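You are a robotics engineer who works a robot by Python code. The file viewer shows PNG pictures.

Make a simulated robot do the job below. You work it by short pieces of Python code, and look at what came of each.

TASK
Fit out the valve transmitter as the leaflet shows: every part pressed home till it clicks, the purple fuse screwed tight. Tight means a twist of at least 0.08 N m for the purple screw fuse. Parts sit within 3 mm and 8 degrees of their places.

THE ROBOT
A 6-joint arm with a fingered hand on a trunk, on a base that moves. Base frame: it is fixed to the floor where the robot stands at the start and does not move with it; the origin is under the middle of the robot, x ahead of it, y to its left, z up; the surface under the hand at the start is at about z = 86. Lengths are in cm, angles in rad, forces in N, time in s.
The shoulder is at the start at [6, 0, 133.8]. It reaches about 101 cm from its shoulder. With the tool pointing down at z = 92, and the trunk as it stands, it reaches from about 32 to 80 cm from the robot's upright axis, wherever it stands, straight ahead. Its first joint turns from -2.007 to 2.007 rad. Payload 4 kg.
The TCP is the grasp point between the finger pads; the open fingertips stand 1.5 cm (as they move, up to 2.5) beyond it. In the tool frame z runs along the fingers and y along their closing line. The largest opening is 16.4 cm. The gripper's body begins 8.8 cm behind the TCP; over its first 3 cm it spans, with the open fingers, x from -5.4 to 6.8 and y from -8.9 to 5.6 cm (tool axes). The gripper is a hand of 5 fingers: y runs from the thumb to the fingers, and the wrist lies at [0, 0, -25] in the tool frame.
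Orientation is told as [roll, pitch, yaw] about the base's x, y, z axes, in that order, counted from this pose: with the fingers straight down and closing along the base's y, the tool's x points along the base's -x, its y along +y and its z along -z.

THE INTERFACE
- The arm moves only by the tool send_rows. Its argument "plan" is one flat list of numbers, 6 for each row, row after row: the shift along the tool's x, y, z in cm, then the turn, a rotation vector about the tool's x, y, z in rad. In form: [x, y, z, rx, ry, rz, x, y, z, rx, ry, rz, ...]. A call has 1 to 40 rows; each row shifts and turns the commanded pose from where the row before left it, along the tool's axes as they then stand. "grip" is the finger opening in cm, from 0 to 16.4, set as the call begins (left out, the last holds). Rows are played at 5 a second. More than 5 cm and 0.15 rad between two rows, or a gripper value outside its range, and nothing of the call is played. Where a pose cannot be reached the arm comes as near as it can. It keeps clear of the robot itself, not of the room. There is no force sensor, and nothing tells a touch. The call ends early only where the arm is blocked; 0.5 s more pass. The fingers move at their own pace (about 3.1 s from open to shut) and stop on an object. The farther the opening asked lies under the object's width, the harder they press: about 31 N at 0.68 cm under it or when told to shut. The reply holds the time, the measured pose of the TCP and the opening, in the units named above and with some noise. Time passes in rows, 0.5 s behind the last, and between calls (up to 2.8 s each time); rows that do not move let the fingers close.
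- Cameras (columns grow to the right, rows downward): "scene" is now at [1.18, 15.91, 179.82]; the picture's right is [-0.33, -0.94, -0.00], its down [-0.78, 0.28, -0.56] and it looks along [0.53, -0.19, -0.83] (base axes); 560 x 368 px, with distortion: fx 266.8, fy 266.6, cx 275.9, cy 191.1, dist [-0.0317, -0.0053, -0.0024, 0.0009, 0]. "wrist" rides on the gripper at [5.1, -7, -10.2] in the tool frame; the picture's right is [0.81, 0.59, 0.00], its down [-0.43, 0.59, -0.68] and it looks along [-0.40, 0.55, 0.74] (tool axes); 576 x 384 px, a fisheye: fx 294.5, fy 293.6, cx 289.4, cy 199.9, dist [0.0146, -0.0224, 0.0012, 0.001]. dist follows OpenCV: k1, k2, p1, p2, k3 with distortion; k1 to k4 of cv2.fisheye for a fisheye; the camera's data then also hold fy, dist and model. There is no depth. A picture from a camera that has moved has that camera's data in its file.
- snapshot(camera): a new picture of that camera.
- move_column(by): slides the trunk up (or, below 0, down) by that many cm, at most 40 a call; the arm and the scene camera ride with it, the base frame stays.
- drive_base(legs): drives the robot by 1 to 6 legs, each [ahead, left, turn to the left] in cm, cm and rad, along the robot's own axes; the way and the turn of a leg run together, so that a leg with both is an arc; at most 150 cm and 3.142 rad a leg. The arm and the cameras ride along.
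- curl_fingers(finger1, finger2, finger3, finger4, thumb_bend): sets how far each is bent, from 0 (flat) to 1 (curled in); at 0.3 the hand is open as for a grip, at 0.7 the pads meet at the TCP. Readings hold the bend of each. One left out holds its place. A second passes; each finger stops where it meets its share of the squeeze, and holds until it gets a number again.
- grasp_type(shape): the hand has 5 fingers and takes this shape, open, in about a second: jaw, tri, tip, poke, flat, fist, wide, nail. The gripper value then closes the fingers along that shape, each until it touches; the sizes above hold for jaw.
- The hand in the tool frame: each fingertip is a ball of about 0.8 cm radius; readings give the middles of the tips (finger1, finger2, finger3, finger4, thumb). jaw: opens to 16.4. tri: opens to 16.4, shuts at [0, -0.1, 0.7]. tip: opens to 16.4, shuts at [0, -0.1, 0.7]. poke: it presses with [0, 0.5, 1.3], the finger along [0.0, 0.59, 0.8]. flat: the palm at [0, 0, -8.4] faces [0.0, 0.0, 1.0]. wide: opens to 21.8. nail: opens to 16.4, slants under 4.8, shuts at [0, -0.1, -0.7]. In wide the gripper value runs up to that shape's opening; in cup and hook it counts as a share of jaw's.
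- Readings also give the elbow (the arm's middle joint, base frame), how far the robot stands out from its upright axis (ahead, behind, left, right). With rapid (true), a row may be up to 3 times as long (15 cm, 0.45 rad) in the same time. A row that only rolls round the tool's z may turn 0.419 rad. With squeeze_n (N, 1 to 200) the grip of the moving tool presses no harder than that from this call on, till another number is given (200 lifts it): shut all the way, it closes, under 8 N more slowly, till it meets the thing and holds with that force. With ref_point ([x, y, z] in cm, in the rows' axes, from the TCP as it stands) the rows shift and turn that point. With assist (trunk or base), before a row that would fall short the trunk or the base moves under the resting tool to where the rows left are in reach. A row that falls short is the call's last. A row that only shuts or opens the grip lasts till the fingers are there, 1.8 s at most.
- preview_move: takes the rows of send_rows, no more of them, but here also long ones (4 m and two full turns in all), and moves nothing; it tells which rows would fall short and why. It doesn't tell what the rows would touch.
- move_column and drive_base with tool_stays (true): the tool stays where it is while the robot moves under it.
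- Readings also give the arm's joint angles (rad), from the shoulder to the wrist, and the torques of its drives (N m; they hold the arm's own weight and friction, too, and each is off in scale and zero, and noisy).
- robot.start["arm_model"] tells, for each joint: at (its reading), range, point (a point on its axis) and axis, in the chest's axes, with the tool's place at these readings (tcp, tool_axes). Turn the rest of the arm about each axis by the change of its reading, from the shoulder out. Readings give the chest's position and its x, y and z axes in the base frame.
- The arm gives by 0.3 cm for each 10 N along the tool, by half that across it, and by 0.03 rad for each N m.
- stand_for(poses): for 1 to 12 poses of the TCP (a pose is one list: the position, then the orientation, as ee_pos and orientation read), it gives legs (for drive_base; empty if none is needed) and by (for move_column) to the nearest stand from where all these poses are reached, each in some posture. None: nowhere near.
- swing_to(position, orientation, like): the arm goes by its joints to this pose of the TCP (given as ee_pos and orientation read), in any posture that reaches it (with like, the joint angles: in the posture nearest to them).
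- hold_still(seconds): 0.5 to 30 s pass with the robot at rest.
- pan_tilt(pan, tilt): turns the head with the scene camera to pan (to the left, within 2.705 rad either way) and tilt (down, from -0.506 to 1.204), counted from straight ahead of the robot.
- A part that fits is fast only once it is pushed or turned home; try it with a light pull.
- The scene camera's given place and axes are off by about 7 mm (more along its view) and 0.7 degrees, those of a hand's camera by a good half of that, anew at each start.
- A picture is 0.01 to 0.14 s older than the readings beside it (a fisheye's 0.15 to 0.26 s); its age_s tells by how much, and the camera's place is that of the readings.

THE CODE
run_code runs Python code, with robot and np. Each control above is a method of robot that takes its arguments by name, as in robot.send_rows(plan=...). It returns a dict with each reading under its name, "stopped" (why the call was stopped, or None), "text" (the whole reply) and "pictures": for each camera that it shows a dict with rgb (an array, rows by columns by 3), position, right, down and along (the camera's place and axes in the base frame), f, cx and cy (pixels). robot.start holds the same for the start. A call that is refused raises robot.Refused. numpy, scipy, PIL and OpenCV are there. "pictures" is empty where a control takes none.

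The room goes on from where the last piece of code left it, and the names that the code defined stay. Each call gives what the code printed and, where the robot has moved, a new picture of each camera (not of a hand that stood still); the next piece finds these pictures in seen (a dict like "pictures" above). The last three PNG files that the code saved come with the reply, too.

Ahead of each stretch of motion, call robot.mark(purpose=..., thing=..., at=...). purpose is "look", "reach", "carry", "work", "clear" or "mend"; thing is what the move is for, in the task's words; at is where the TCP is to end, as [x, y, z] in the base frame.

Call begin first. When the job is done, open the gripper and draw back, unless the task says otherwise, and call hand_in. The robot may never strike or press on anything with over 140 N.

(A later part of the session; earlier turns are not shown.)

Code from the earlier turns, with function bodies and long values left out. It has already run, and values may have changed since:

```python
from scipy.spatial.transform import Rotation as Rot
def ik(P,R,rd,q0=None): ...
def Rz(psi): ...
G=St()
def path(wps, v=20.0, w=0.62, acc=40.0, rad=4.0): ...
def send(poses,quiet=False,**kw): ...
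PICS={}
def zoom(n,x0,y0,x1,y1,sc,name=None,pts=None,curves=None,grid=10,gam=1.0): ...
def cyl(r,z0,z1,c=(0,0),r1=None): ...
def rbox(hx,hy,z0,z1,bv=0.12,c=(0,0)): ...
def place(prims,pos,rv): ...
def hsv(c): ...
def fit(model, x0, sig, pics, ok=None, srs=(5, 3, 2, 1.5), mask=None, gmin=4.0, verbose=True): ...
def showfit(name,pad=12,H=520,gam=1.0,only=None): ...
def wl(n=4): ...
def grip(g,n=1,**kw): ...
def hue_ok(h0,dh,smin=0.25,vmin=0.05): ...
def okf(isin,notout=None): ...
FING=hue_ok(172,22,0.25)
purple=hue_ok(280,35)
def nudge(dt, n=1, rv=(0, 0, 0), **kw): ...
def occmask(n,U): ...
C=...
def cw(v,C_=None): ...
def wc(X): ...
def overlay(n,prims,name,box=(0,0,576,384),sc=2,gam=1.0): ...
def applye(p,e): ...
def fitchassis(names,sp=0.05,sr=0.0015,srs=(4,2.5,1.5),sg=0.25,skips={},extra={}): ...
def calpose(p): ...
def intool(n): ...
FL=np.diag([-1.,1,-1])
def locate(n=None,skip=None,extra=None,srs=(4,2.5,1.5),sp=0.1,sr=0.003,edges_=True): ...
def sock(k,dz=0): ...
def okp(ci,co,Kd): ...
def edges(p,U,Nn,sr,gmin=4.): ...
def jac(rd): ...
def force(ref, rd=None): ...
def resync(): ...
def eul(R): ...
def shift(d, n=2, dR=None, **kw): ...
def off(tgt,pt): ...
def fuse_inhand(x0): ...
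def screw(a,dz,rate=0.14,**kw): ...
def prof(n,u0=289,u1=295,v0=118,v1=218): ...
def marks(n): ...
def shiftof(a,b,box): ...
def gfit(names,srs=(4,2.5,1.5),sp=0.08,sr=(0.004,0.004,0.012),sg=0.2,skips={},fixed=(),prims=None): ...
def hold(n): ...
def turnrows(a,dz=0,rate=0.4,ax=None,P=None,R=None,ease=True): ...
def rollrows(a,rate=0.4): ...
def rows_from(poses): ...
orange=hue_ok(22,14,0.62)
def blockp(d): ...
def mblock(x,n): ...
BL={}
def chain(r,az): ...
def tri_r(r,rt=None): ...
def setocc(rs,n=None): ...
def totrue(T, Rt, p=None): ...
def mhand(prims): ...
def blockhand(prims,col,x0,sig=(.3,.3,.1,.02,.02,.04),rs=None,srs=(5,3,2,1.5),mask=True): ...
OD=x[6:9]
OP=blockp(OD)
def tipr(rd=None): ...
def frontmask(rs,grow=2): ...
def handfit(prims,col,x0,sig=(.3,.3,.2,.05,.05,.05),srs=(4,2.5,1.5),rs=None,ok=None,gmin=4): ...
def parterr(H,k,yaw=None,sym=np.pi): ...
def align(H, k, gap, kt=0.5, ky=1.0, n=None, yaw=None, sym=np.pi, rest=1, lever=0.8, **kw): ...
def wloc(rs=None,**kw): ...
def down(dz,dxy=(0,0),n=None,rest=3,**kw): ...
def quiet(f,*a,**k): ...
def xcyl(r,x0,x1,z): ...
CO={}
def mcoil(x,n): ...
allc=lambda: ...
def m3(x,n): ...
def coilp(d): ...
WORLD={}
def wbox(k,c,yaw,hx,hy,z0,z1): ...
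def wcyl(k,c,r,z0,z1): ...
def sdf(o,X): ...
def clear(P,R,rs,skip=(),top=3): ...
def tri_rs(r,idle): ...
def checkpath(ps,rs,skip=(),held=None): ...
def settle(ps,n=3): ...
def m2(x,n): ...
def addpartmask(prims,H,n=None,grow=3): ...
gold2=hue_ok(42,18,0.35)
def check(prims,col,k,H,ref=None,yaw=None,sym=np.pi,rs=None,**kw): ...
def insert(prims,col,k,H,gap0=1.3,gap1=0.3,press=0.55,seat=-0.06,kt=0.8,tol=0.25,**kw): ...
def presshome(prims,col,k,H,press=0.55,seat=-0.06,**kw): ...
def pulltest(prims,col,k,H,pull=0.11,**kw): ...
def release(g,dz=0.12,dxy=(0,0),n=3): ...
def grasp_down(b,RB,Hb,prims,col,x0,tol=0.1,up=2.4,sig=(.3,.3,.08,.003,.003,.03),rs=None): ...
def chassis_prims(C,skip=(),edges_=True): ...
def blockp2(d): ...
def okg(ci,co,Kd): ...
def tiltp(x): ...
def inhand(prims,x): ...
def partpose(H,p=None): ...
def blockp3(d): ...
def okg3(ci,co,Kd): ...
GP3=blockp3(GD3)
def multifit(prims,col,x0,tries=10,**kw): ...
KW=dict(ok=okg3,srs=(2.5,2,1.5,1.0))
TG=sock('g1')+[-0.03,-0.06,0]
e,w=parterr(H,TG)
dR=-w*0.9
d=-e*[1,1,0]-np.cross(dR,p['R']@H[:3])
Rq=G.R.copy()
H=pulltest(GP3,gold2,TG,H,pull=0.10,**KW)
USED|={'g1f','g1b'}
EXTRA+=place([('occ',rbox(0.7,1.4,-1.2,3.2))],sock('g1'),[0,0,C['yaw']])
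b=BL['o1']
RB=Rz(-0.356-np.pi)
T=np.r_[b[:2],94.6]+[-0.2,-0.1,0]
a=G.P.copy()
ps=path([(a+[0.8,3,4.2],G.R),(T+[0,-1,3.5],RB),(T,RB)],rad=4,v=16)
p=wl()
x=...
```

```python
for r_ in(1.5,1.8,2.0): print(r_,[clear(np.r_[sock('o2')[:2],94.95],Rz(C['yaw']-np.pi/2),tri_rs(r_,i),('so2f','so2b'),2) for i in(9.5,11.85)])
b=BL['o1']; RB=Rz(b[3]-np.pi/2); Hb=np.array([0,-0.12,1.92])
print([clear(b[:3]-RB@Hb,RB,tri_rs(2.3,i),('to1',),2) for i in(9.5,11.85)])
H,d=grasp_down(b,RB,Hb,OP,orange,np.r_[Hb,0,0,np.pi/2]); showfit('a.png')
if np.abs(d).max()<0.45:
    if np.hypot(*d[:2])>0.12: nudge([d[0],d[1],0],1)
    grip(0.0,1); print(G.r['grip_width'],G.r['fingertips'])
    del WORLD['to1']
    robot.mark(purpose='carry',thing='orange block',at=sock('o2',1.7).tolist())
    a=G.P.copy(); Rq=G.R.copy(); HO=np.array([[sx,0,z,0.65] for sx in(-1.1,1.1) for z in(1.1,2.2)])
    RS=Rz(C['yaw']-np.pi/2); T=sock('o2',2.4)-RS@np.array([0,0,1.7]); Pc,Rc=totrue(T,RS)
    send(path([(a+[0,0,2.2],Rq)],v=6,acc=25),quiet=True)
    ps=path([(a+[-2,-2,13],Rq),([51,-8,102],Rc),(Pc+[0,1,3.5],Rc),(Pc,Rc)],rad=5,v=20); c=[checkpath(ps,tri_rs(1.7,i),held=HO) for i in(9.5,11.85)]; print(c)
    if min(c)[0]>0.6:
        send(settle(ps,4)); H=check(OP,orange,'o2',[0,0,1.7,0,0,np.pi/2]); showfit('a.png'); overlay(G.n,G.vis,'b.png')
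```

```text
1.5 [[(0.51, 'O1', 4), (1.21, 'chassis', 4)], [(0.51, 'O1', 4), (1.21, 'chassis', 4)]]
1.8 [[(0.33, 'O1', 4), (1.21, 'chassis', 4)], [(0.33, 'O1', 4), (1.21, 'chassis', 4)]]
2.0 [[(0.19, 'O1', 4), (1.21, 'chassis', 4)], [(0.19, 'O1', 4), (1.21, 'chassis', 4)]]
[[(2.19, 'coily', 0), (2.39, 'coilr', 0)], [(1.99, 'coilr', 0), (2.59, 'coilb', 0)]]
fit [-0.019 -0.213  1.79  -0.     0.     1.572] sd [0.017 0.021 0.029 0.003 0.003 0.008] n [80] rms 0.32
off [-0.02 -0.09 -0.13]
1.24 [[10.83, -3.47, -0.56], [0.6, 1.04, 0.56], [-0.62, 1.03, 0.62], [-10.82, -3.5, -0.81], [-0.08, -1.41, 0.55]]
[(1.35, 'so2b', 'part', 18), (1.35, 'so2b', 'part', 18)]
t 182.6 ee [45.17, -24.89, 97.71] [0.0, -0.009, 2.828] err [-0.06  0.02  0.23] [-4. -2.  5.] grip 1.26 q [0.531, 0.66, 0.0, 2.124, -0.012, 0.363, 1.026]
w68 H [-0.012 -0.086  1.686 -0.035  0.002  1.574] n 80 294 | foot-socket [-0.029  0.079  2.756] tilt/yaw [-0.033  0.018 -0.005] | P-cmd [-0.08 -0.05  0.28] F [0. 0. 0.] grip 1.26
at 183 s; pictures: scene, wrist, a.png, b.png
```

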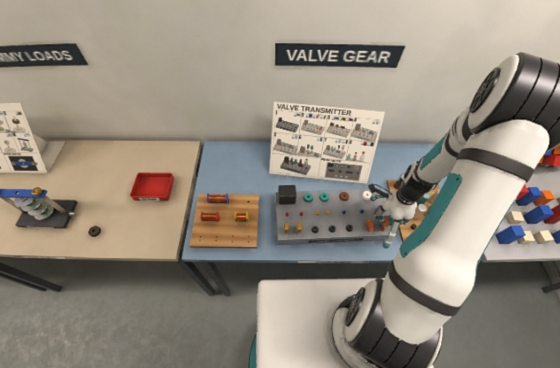

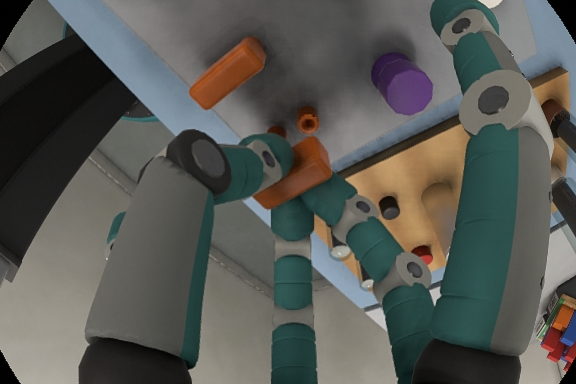

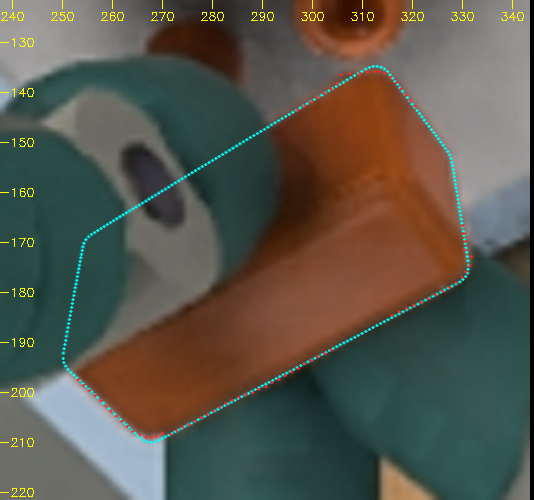

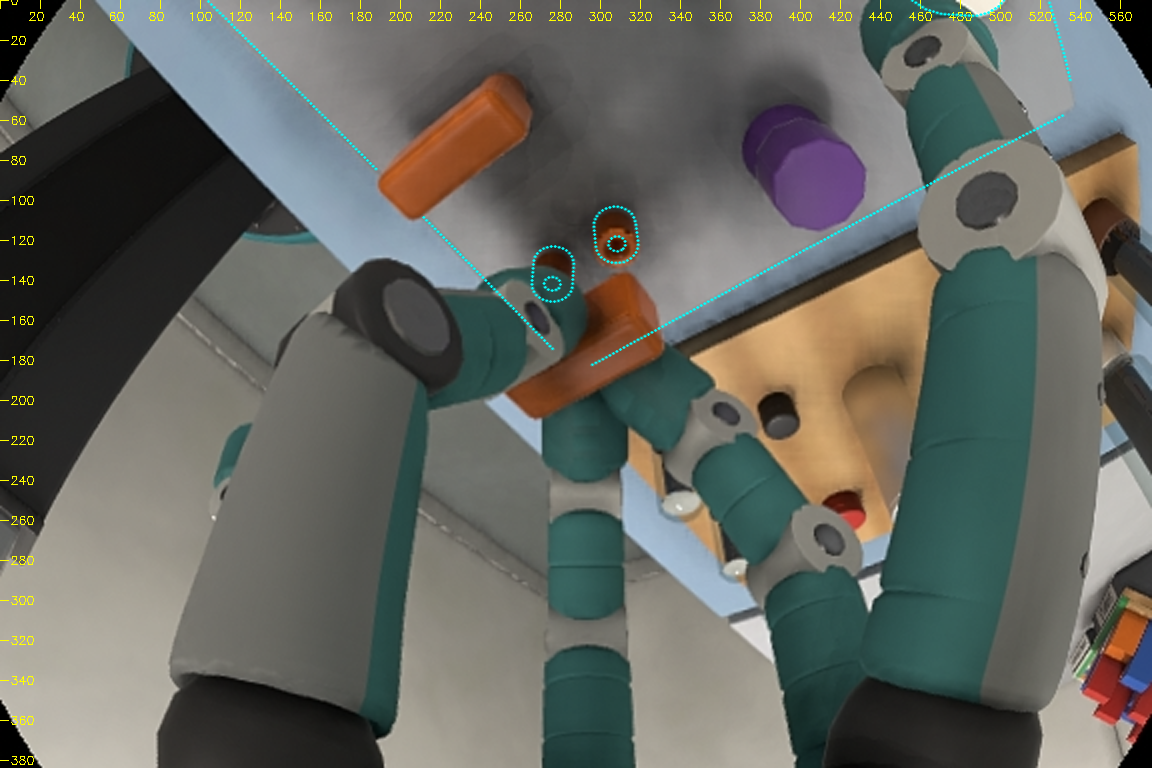

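```python
def fusep(x): return place([('hull',cyl(x[0],0,x[1])),('hull',cyl(C['rp'],-1.15,-0.03,r1=C['rp']-C['tp']))],sock('p')+[0,0,x[2]],[0,0,0])
for n in('w29','w31','w47'): quiet(locate,n,skip=('p','o1f','o1b'),extra=[])
xf=fit(lambda x,n:fusep(x),[1.19,1.65,0.05],[.05,.1,.05],['w29','w31','w47'],ok=okf(purple),mask=occmask)
EXTRA=fusep(xf)+place(OP,sock('o1',-0.06),[0,0,C['yaw']])+place([('occ',rbox(0.62,1.72,-1.2,0))],sock('o1'),[0,0,C['yaw']])
for k in('g1','g2'): EXTRA+=place([('hull',GP3[0][1]),('occ',rbox(0.62,1.35,-1.2,0))],sock(k,-0.08),[0,0,C['yaw']])
_handfit=handfit
def handfit(prims,col,x0,sig=(.3,.3,.2,.012,.012,.03),tilt0=(0,0),**kw):
    x0=np.array(x0,float)
    if tilt0 is not None: x0[3:5]=tilt0
    return _handfit(prims,col,x0,sig=sig,**kw)
P,R=locate(); overlay(G.n,G.vis,'b.png',(160,0,480,220),4); H=handfit(OP,orange,H); print(parterr(H,'o2'))
H,ok=insert(OP,orange,'o2',H,kt=1.0); print(clear(PICS[G.n]['P'],PICS[G.n]['R'],np.maximum(tipr(),1.5)))
if ok:
    robot.mark(purpose='work',thing='orange block',at=sock('o2',1.6).tolist())
    f0=G.free.copy(); H=presshome(OP,orange,'o2',H); print(f0,G.free)
zoom(G.n,230,100,350,225,7,'a.png',gam=0.7)
```

```text
fit [1.239 1.558 0.094] sd [0.005 0.013 0.009] n [109, 100, 66] rms 0.29
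fit [ 0.062  0.104 -0.036 -0.003  0.004 -0.001] sd [0.02  0.021 0.013 0.001 0.001 0.001] n [518] rms 0.37
fit [-0.028 -0.103  1.709 -0.01  -0.001  1.58 ] sd [0.022 0.026 0.035 0.01  0.01  0.009] n [80] rms 0.28
(array([0.043, 0.189, 2.717]), array([-0.011,  0.016, -0.015]))
w69 H [-0.007 -0.151  1.673 -0.001 -0.003  1.574] n 73 508 | foot-socket [0.102 0.111 1.23 ] tilt/yaw [ 0.008 -0.001  0.004] | P-cmd [0.07 0.12 0.16] F [0. 0. 0.] grip 1.26
w70 H [ 0.009 -0.181  1.648  0.001  0.003  1.575] n 70 536 | foot-socket [0.054 0.067 0.309] tilt/yaw [ 0.006 -0.008  0.004] | P-cmd [0.1  0.17 0.14] F [-0.2  0.4  0.8] grip 1.26
[(0.65, 'so2b', 1), (0.66, 'so2f', 2), (0.85, 'O1', 4)]
w71 H [ 0.015 -0.197  1.574 -0.001  0.001  1.576] n 73 525 | foot-socket [0.026 0.065 0.152] tilt/yaw [ 0.003 -0.005  0.001] | P-cmd [0.07 0.16 0.83] F [  1.7  -0.9 -15.5] grip 1.24
[0.074 0.123 0.16 ] [0.103 0.169 0.144]
at 187 s; pictures: scene, wrist, b.png, a.png
```

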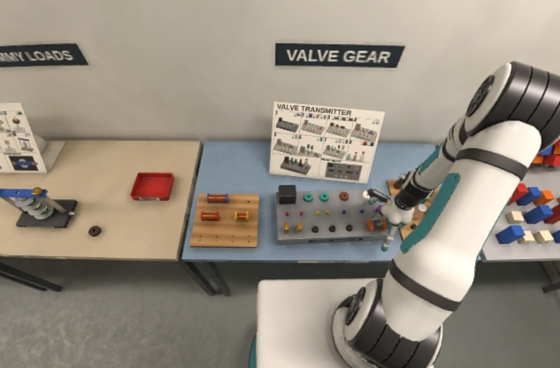

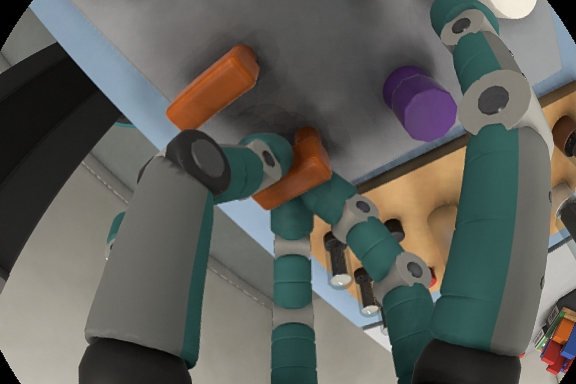

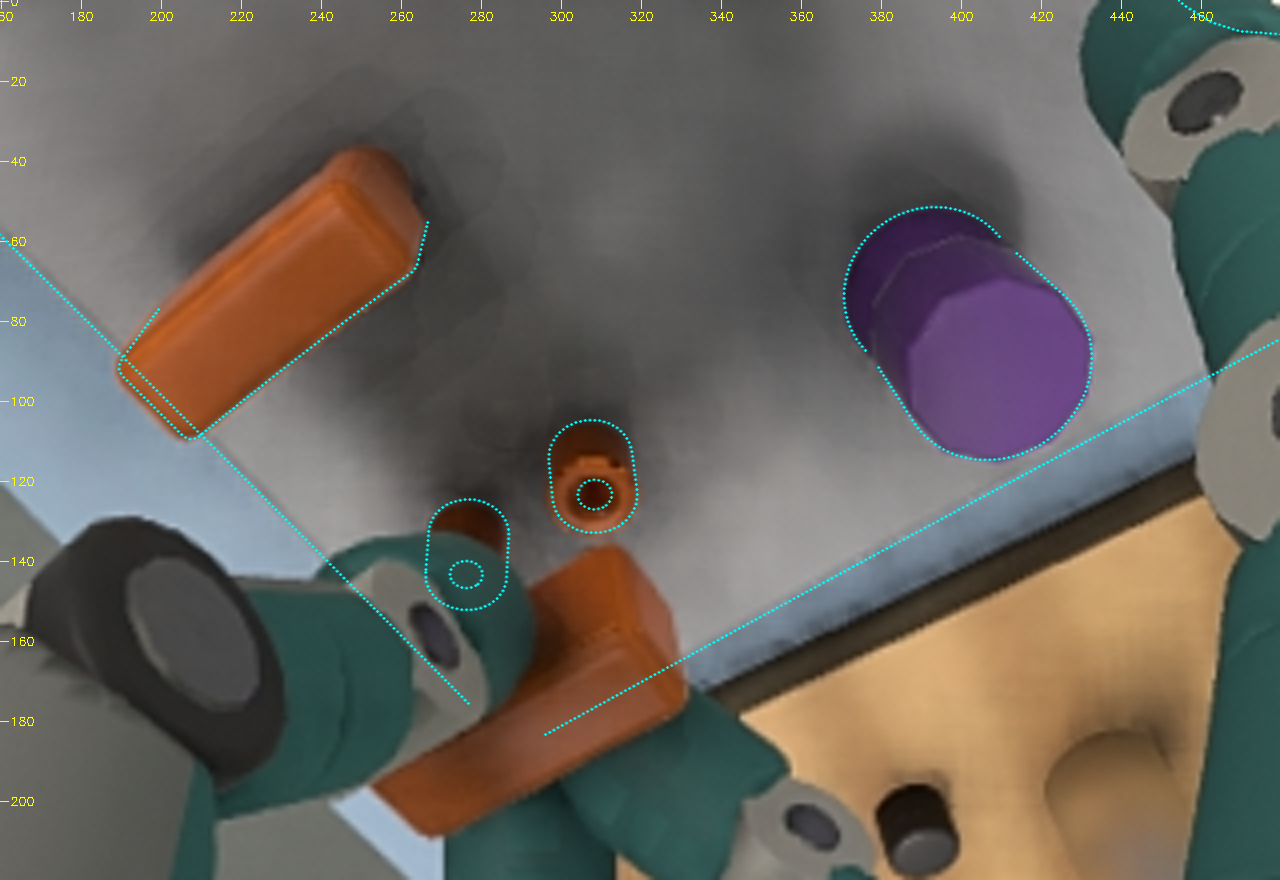

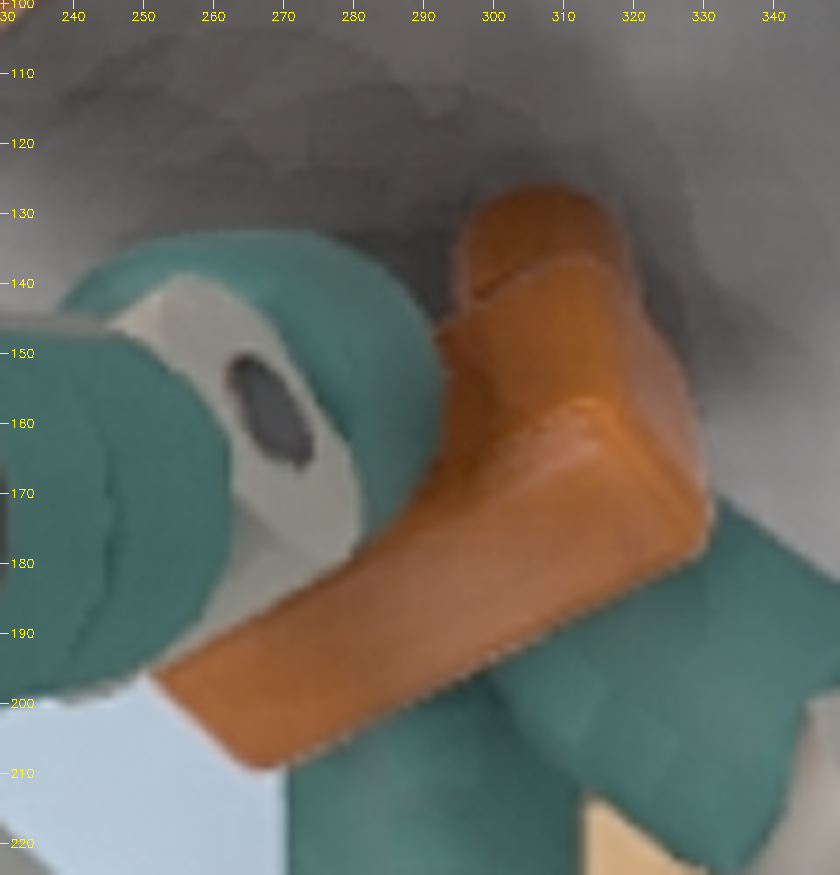

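```python
H=pulltest(OP,orange,'o2',H,pull=0.10); zoom(G.n,230,100,350,225,7,'a.png',gam=0.7)
```

```text
w72 H [ 0.001 -0.187  1.685  0.     0.005  1.58 ] n 70 536 | foot-socket [0.014 0.055 0.126] tilt/yaw [ 0.005 -0.006 -0.001] | P-cmd [0.07 0.15 0.04] F [3.2 1.9 4.8] grip 1.22
pull: give -0.10, part rose -0.03
at 188 s; pictures: scene, wrist, a.png
```

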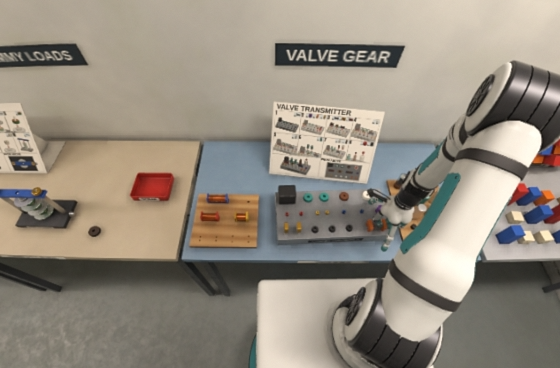

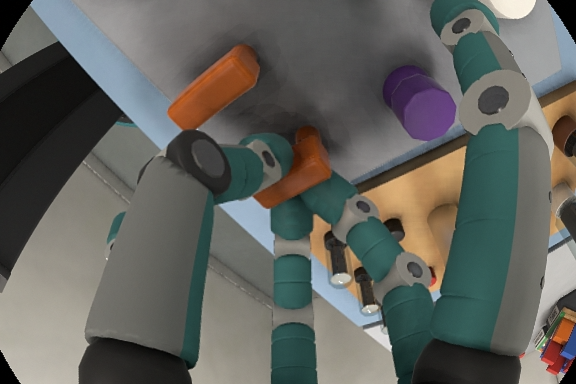

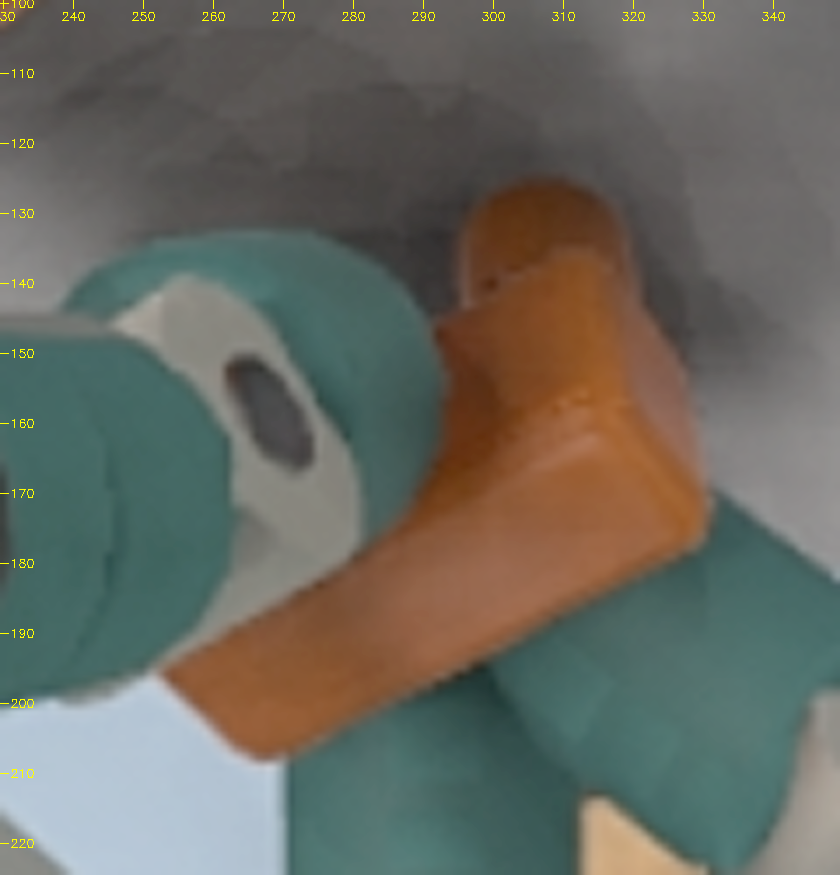

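```python
robot.mark(purpose='clear',thing='orange block',at=(G.P+[0,0,3]).tolist())
release(2.3,n=3); print(G.r['grip_width'])
send(path([(G.P+[0,0,3.0],G.R)],v=8,acc=25),quiet=True)
USED|={'o2f','o2b'}; EXTRA+=place(OP,sock('o2',-0.06),[0,0,C['yaw']])+place([('occ',rbox(0.62,1.72,-1.2,0))],sock('o2'),[0,0,C['yaw']]); wbox('O2',sock('o2'),C['yaw'],0.67,1.77,93,95.2)
def coilgrip(c,yaw,flip,tilt,sx,up):
    # c: foot of the coil; returns tool pose; tilt>0 leans the palm towards the robot
    ex=np.array([np.cos(yaw),np.sin(yaw),0]); R=Rot.from_rotvec(ex*tilt).as_matrix()@Rz(yaw+(np.pi if flip else 0))
    ax=np.array(c[:3])+[0,0,2.386]+ex*sx; return ax-R@np.array([0,-0.2,0.7+up]),R
def worst(P,R,r_,skip): return min(clear(P,R,tri_rs(r_,i),skip,1)[0] for i in(9.5,10.6,11.85))
for k in 'yrb':
    res=[]
    for flip in(0,1):
        for tilt in(-0.1,0,0.1,0.2,0.3):
            for sx in((0,) if k=='y' else (-0.7,-0.35,0,0.35,0.7)):
                for up in(0.1,0.45):
                    P,R=coilgrip(sock(k,-0.06),C['yaw'],flip,tilt,sx,up); c1=worst(P,R,2.85,('s'+k+'L','s'+k+'R'))
                    P,R=coilgrip(CO[k],CO[k][3],flip,tilt,sx,up); c2=worst(P,R,3.3,('coil'+k,))
                    res.append((c1,c2,flip,tilt,sx,up))
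    res.sort(key=lambda a:-a[0][0]); print(k)
    for a in res[:5]+[a for a in res if a[3]==0 and a[4]==0]: print('  ',a)
```

```text
2.41
y
   ((1.51, 'G2', 0), (0.22, 'coilr', 0), 0, -0.1, 0, 0.45)
   ((1.38, 'G2', 0), (0.2, 'coilr', 0), 0, -0.1, 0, 0.1)
   ((1.28, 'G2', 0), (0.34, 'coilr', 0), 0, 0, 0, 0.45)
   ((1.22, 'G2', 0), (0.31, 'coilr', 0), 0, 0, 0, 0.1)
   ((1.11, 'G2', 0), (0.44, 'coilr', 0), 0, 0.1, 0, 0.1)
   ((1.28, 'G2', 0), (0.34, 'coilr', 0), 0, 0, 0, 0.45)
   ((1.22, 'G2', 0), (0.31, 'coilr', 0), 0, 0, 0, 0.1)
   ((-0.23, 'trafo', 3), (0.24, 'coilr', 3), 1, 0, 0, 0.1)
   ((-0.23, 'trafo', 3), (0.26, 'coilr', 3), 1, 0, 0, 0.45)
r
   ((0.07, 'trafo', 1), (0.99, 'coily', 3), 0, 0.2, -0.7, 0.45)
   ((0.07, 'trafo', 1), (0.86, 'coily', 3), 0, 0.2, -0.35, 0.45)
   ((0.05, 'G2', 4), (1.04, 'coily', 3), 0, 0.3, -0.7, 0.45)
   ((0.01, 'trafo', 4), (0.41, 'coily', 0), 1, 0.3, -0.7, 0.45)
   ((0.01, 'trafo', 4), (0.37, 'coily', 0), 1, 0.3, -0.35, 0.45)
   ((-0.69, 'trafo', 1), (0.59, 'coily', 3), 0, 0, 0, 0.45)
   ((-0.74, 'trafo', 1), (0.59, 'coily', 3), 0, 0, 0, 0.1)
   ((-1.09, 'trafo', 4), (0.53, 'coily', 0), 1, 0, 0, 0.45)
   ((-1.3, 'trafo', 4), (0.53, 'coily', 0), 1, 0, 0, 0.1)
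b
   ((1.87, 'fuse', 0), (0.8, 'coilr', 2), 1, 0.2, -0.7, 0.45)
   ((1.76, 'O1', 1), (0.34, 'coilr', 2), 1, 0.3, -0.7, 0.45)
   ((1.75, 'fuse', 0), (1.23, 'coilr', 2), 1, 0.1, -0.7, 0.45)
   ((1.75, 'fuse', 0), (0.8, 'coilr', 2), 1, 0.2, -0.35, 0.45)
   ((1.73, 'fuse', 3), (1.45, 'coilr', 4), 0, -0.1, -0.7, 0.45)
   ((1.39, 'fuse', 0), (1.61, 'coilr', 2), 1, 0, 0, 0.45)
   ((1.37, 'fuse', 3), (0.98, 'coilr', 4), 0, 0, 0, 0.45)
   ((1.18, 'fuse', 0), (1.5, 'coilr', 2), 1, 0, 0, 0.1)
   ((1.15, 'fuse', 3), (0.85, 'coilr', 4), 0, 0, 0, 0.1)
at 191 s; pictures: scene, wrist
```

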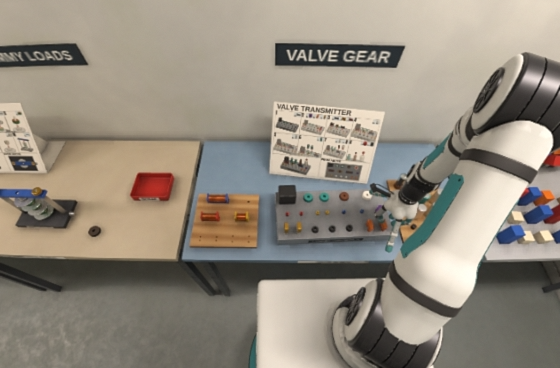

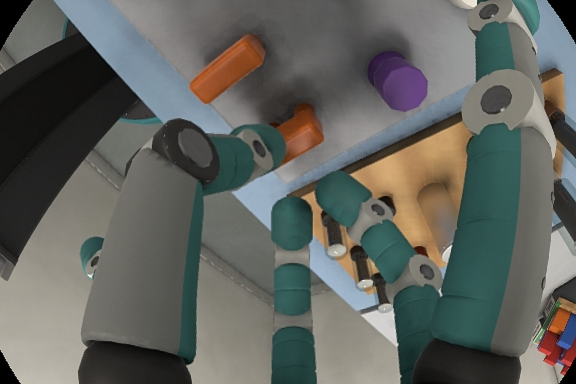

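```python
blue=hue_ok(222,25,0.35); red=hue_ok(0,14,0.45); yellow=hue_ok(50,10,0.5); copper=hue_ok(20,13,0.55)
def either(*fs): return lambda c:np.any([f(c) for f in fs],0)
def coilpick(k,tilt=0,sx=0,up=0.15):
    P,R=coilgrip(CO[k],CO[k][3],0,tilt,sx,up); return P,R
P,R=coilpick('b'); T=P+[0,0,5.5]; a=G.P.copy()
robot.mark(purpose='reach',thing='blue coil',at=P.tolist())
ps=path([(a+[0.5,2,5],G.R),([60,3,104],Rz(-2.6)),(T+[-2,-3,5],R),(T,R)],rad=6)
print([checkpath(ps,tri_rs(3.3,i),('O2',)) for i in(9.5,11.85)],ik(P,R,G.r))
send(settle(ps,4),grip=5.0)
p=wl(); setocc(tipr())
def coilfit(k,col,srs=(7,4,2.5,1.5)):
    oth=[('occ',X) for kk in CO if kk!=k and 'coil'+kk in WORLD for _,X in mcoil(CO[kk],0)]
    x=fit(mcoil,CO[k],[.4,.4,.08,.02]+[0]*9,[G.n],ok=okf(either(col,copper),FING),mask=occmask,srs=srs); CO[k]=x; return x
coilfit('b',blue); showfit('a.png',pad=20,H=700)
```

```text
[(1.71, 'O1', 4, 0), (1.71, 'O1', 4, 0)] (array([-0.665,  1.197,  0.   ,  1.201, -0.   ,  0.744,  0.681]), np.float64(1.4210854715202004e-14))
t 196.1 ee [78.89, 28.45, 96.44] [0.006, -0.004, -1.923] err [-0.21  0.35  0.05] [-6. -4.  5.] grip 5.07 q [-0.672, 1.063, 0.0, 1.293, -0.009, 0.778, 0.689]
fit [78.942 27.848 87.735 -1.925  3.982  0.511  1.483  3.87   0.228  0.889  0.821  1.33   2.386] sd [0.011 0.011 0.022 0.003 0.    0.    0.    0.    0.    0.    0.    0.    0.   ] n [145] rms 0.26
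at 196 s; pictures: scene, wrist, a.png
```

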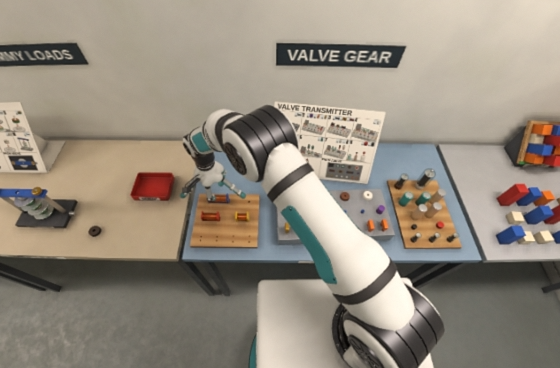

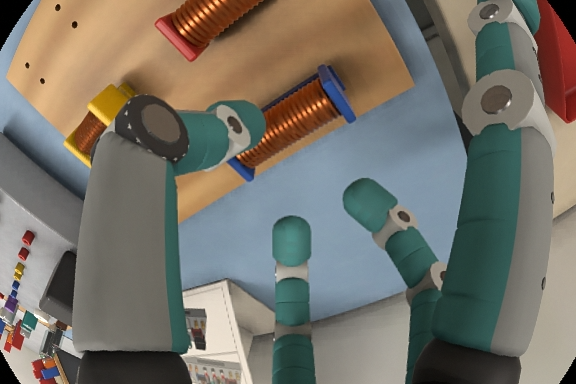

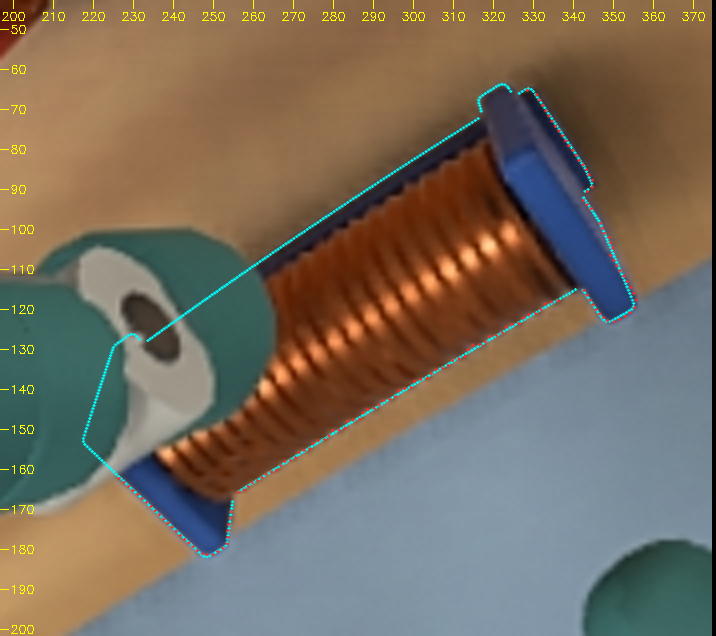

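```python
def notwood(ci,co,Kd):
    h,s_,v=hsv(ci); return ~FING(ci)&((s_>0.45)|(v<0.3))
def coilheld(k,Hb,Rh=np.eye(3)):
    a=CO[k][4]; X=np.array([[x,0,z,1.5] for x in np.linspace(-a+1,a-1,5) for z in(2.386,0.5)]); X[:,3]=[1.75,0.95]*5
    X=np.r_[X,[[sx*(a-0.55),0,-0.8,0.3] for sx in(-1,1)]]
    return np.c_[X[:,:3]@(Rh@FL).T+Hb,X[:,3]]
k='b'; CP=coilp(CO[k][4:13]); colk=either(blue,copper)
P,R=coilpick(k); Hb=R.T@(CO[k][:3]-P); print(Hb)
H,d=grasp_down(CO[k],R,Hb,CP,colk,np.r_[Hb,0,0,0]); showfit('a.png',H=600)
if np.abs(d).max()<0.5:
    if np.linalg.norm(d)>0.13: nudge(d,1)
    grip(0.0,1); print(G.r['grip_width'],G.r['fingertips'])
    del WORLD['coilb']
    robot.mark(purpose='carry',thing='blue coil',at=sock('b',3.1).tolist())
    a=G.P.copy(); Rq=G.R.copy()
    T,RS=coilgrip(sock('b',2.3),C['yaw'],0,0,0,0.0); Pc,Rc=totrue(T,RS)
    send(path([(a+[0,0,2.2],Rq)],v=6,acc=25),quiet=True)
    ps=path([(a+[-3,-1,14.5],Rq),([62,0,105],Rc),(Pc+[0.5,1.5,4],Rc),(Pc,Rc)],rad=5,v=20); c=[checkpath(ps,tri_rs(2.6,i),held=coilheld(k,Hb)) for i in(9.5,11.85)]; print(c)
    if min(c)[0]>0.6:
        send(settle(ps,4)); H=check(CP,colk,'b',np.r_[Hb+[0,0.1,-0.2],0,0,0],sig=(.3,.3,.3,.06,.03,.04),srs=(7,4,2.5,1.5)); showfit('a.png',H=600); overlay(G.n,G.vis,'b.png')
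```

```text
[ 0.    -0.2    3.236]
fit [ 0.262 -0.33   3.31   0.     0.001  0.004] sd [0.006 0.009 0.009 0.003 0.002 0.002] n [200] rms 0.31
off [ 0.26 -0.13  0.07]
2.5 [[11.14, -3.59, -0.93], [1.17, 1.77, 0.57], [-1.14, 1.57, 0.57], [-11.18, -3.67, -1.01], [-0.01, -1.99, 0.67]]
[(0.96, 'sbR', 'part', 18), (0.96, 'sbR', 'part', 18)]
t 206.6 ee [54.65, -18.27, 98.84] [0.001, 0.003, -1.885] err [ 0.09 -0.08  0.25] [-4. -2.  3.] grip 2.45 q [0.276, 0.66, 0.0, 2.063, 0.012, 0.417, -0.312]
w75 H [ 0.118 -0.174  3.247  0.009 -0.005 -0.003] n 229 720 | foot-socket [ 0.16  -0.114  2.219] tilt/yaw [ 0.    -0.002 -0.005] | P-cmd [0.  0.1 0.2] F [0. 0. 0.] grip 2.45
at 207 s; pictures: scene, wrist, a.png, b.png
```

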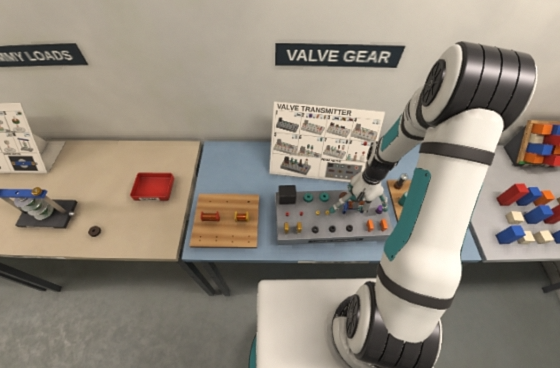

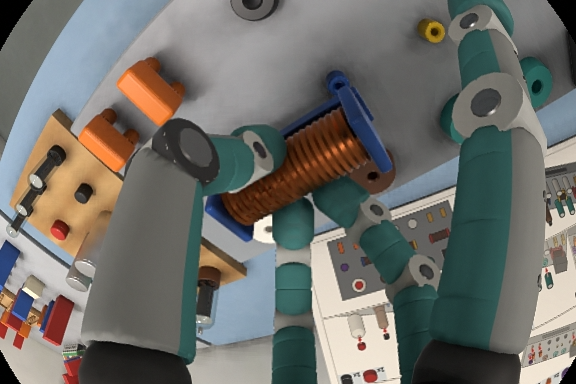

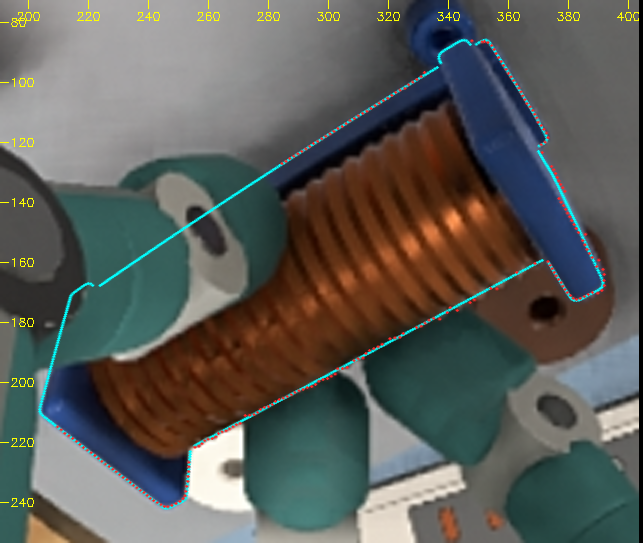

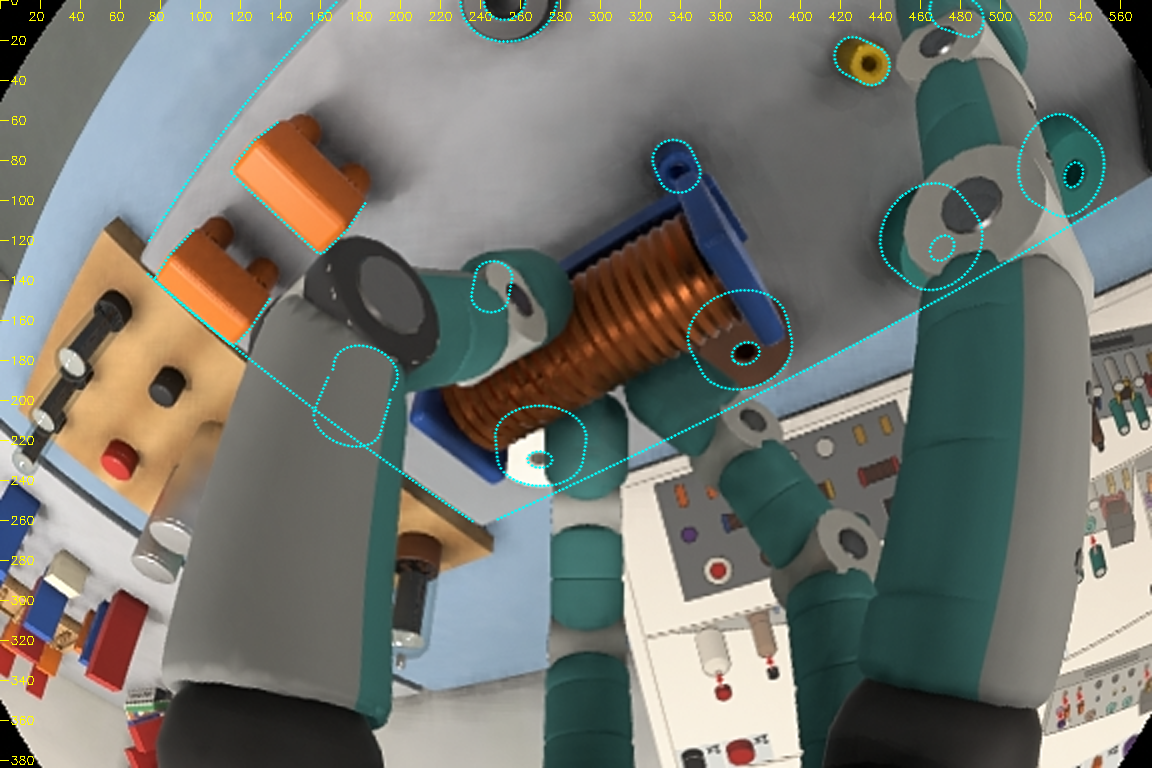

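```python
CK=dict(sig=(.3,.3,.3,.04,.03,.04))
H,ok=insert(CP,colk,'b',H,kt=0.9,**CK)
if ok:
    robot.mark(purpose='work',thing='blue coil',at=sock('b',3.2).tolist())
    f0=G.free.copy(); H=presshome(CP,colk,'b',H,press=0.7,**CK); print(f0,G.free)
zoom(G.n,190,60,410,250,5,'a.png',gam=0.7)
```

```text
w76 H [ 0.095 -0.202  3.258  0.011 -0.005  0.001] n 221 707 | foot-socket [-0.09   0.162  1.276] tilt/yaw [0.001 0.003 0.   ] | P-cmd [-0.05  0.28  0.19] F [0. 0. 0.] grip 2.45
w77 H [ 0.094 -0.186  3.275 -0.003 -0.005 -0.012] n 235 701 | foot-socket [ 0.038 -0.035  0.349] tilt/yaw [-0.004 -0.01   0.013] | P-cmd [-0.02  0.25  0.25] F [-0.6  0.3  2. ] grip 2.45
w78 H [ 0.111 -0.153  3.129  0.014 -0.007 -0.004] n 238 721 | foot-socket [-0.027 -0.053 -0.031] tilt/yaw [-0.001  0.007  0.004] | P-cmd [-0.13  0.23  0.84] F [  3.9  -1.  -18.5] grip 2.61
[-0.047  0.276  0.188] [-0.025  0.247  0.254]
at 211 s; pictures: scene, wrist, a.png
```

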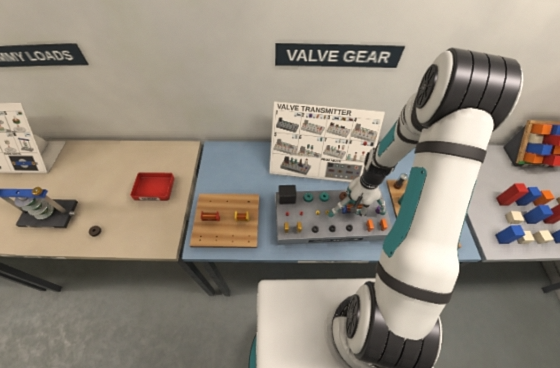

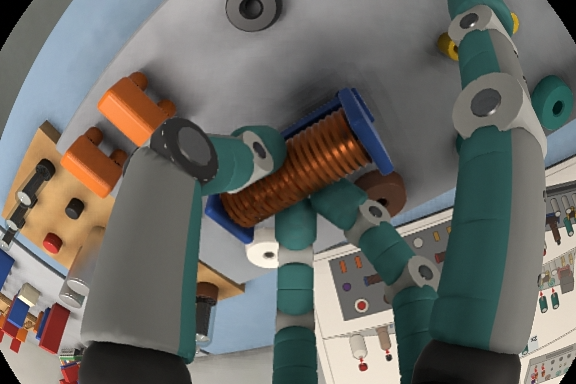

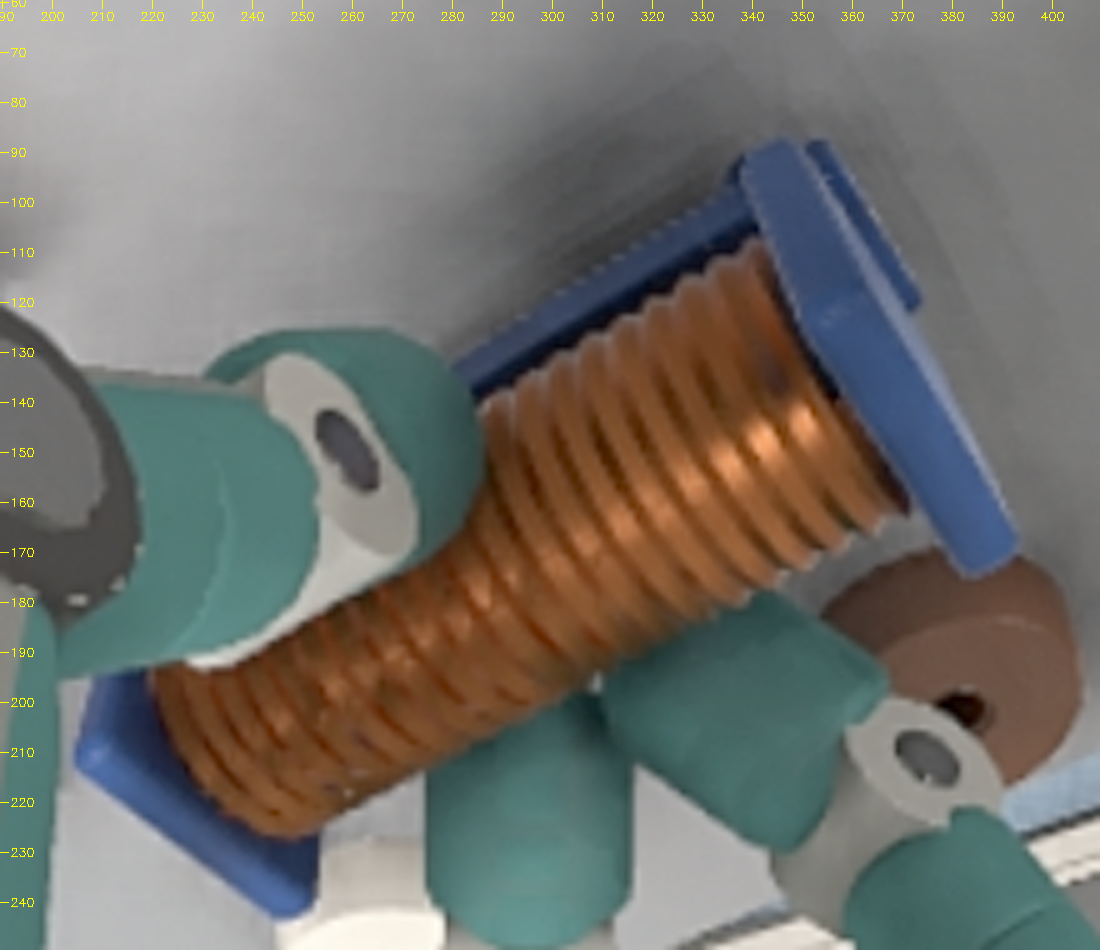

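```python
G.free[2]=0.22
H=pulltest(CP,colk,'b',H,pull=0.11,**CK)
```

```text
w79 H [ 0.099 -0.109  3.205  0.005 -0.007 -0.008] n 236 721 | foot-socket [-0.017 -0.056 -0.031] tilt/yaw [-0.003  0.     0.009] | P-cmd [-0.15  0.24  0.1 ] F [2.  0.4 3.2] grip 2.6
pull: give -0.12, part rose -0.00
at 212 s; pictures: scene, wrist
```

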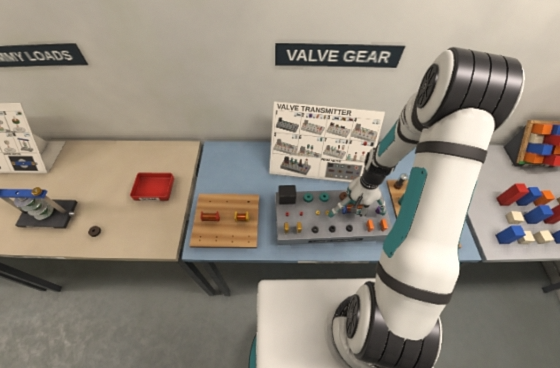

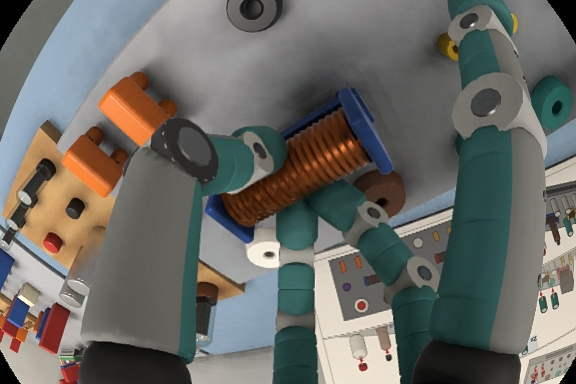

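```python
robot.mark(purpose='clear',thing='blue coil',at=(G.P+[0,0,3]).tolist())
release(4.6,n=4); print(G.r['grip_width'],G.r['fingertips'])
send(path([(G.P+[0,0,3.2],G.R)],v=8,acc=25),quiet=True)
USED|={'bL','bR'}; EXTRA+=place(CP,sock('b',-0.03),[0,0,C['yaw']]); wbox('COILb',sock('b'),C['yaw'],3.98,1.5,93,97.15)
def mtr(x,n): return place([('hull',rbox(x[2],x[3],-0.3,x[4],x[5],x[:2]))],[C['cx'],C['cy'],C['cz']],[0,0,C['yaw']])
def okdark(ci,co,Kd): return (hsv(ci)[2]<0.3)&(hsv(co)[2]>hsv(ci)[2]+0.12)&~FING(ci)
xt=fit(mtr,[-16.7,6.6,3.15,2.75,6.25,0.2],[.3,.3,.3,.3,.3,.1],['w0','w1','w13','w29','w31','w47','w50','w51','w8'],ok=okdark,mask=occmask,srs=(4,2.5,1.5)); showfit('a.png',H=300)
print('front face y',xt[1]-xt[3],'right face x',xt[0]+xt[2],'top',C['cz']+xt[4])
```

```text
4.71 [[10.64, -3.47, -0.63], [1.77, 2.44, 0.62], [-1.7, 2.57, 0.59], [-10.52, -3.37, -0.4], [0.08, -3.27, 0.65]]
fit [-17.228   6.997   3.149   2.832   6.025   0.932] sd [0.021 0.016 0.025 0.016 0.023 0.039] n [65, 47, 73, 54, 56, 52, 58, 61, 36] rms 0.29
front face y 4.165483934184019 right face x -14.078855321615885 top 98.14569880445107
at 215 s; pictures: scene, wrist, a.png
```

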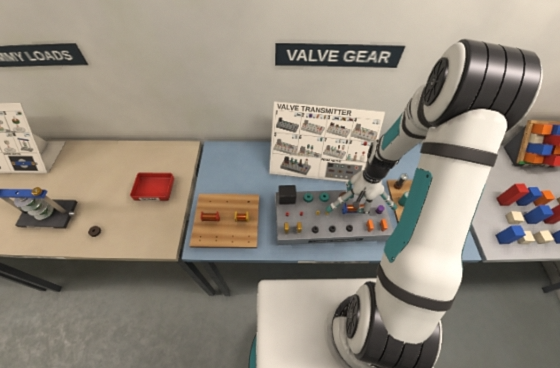

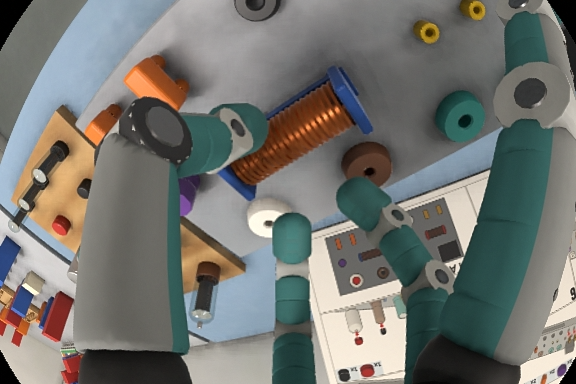

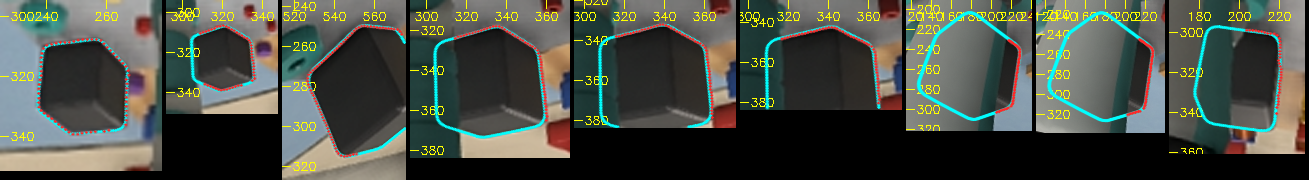

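```python
def mtr(x,n): return place([('hull',rbox(x[2],x[3],-0.05,x[4],x[5],x[:2]))],[C['cx'],C['cy'],C['cz']],[0,0,C['yaw']])
xt=fit(mtr,[-17.0,6.8,3.0,2.6,6.0,0.2],[.3,.3,.3,.3,.3,.03],['w0','w1','w13','w29','w31','w47','w50','w51','w8'],ok=okdark,mask=occmask,srs=(4,2.5,1.5)); showfit('a.png',H=500,only=['w0','w13','w29','w50'])
print('front face y',xt[1]-xt[3],'right face x',xt[0]+xt[2],'top',C['cz']+xt[4])
wbox('trafo',cw([xt[0],xt[1],0]),C['yaw'],xt[2],xt[3],90,C['cz']+xt[4])
k='r'; res=[]
for tilt in(0,0.05,0.1,0.15,0.2,0.25):
    for sx in(-0.7,-0.35,0,0.35,0.7):
        for up in(0.15,0.35):
            P,R=coilgrip(sock(k,-0.06),C['yaw'],0,tilt,sx,up); c0=worst(P,R,2.45,('srL','srR')); c1=worst(P,R,2.85,('srL','srR')); res.append((c1,c0,tilt,sx,up))
res.sort(key=lambda a:-a[0][0])
for a in res[:10]+[a for a in res if a[3]==0]: print(a)
```

```text
fit [-17.1     6.937   3.061   2.61    5.86    0.299] sd [0.017 0.014 0.018 0.014 0.019 0.027] n [65, 47, 74, 54, 58, 52, 58, 60, 38] rms 0.29
front face y 4.326233400231908 right face x -14.038836789818504 top 97.98102398640037
((0.41, 'G2', 4), (0.63, 'G2', 4), 0.15, -0.7, 0.35)
((0.32, 'G2', 4), (0.55, 'G2', 4), 0.15, -0.7, 0.15)
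((0.26, 'trafo', 1), (0.51, 'trafo', 1), 0.1, -0.7, 0.35)
((0.26, 'trafo', 1), (0.51, 'trafo', 1), 0.1, -0.35, 0.35)
((0.26, 'trafo', 1), (0.51, 'trafo', 1), 0.1, 0, 0.35)
((0.26, 'trafo', 1), (0.51, 'trafo', 1), 0.1, 0.35, 0.35)
((0.26, 'trafo', 1), (0.51, 'trafo', 1), 0.1, 0.7, 0.35)
((0.25, 'G2', 4), (0.47, 'G2', 4), 0.2, -0.7, 0.35)
((0.21, 'G2', 4), (0.46, 'G2', 4), 0.15, -0.35, 0.35)
((0.2, 'trafo', 1), (0.45, 'trafo', 1), 0.1, -0.7, 0.15)
((0.26, 'trafo', 1), (0.51, 'trafo', 1), 0.1, 0, 0.35)
((0.17, 'G2', 4), (0.44, 'G2', 4), 0.1, 0, 0.15)
((0.1, 'trafo', 1), (0.35, 'trafo', 1), 0.05, 0, 0.35)
((0.09, 'G2', 4), (0.36, 'G2', 4), 0.15, 0, 0.35)
((0.02, 'trafo', 1), (0.25, 'trafo', 1), 0.05, 0, 0.15)
((-0.03, 'G2', 4), (0.26, 'G2', 4), 0.15, 0, 0.15)
((-0.1, 'trafo', 1), (0.14, 'trafo', 1), 0, 0, 0.35)
((-0.12, 'G2', 4), (0.17, 'G2', 4), 0.2, 0, 0.35)
((-0.19, 'trafo', 1), (0.06, 'trafo', 1), 0, 0, 0.15)
((-0.2, 'G2', 4), (0.1, 'G2', 4), 0.2, 0, 0.15)
((-0.3, 'G2', 4), (0.0, 'G2', 4), 0.25, 0, 0.35)
((-0.34, 'G2', 4), (-0.1, 'G2', 4), 0.25, 0, 0.15)
at 215 s; pictures: a.png
```

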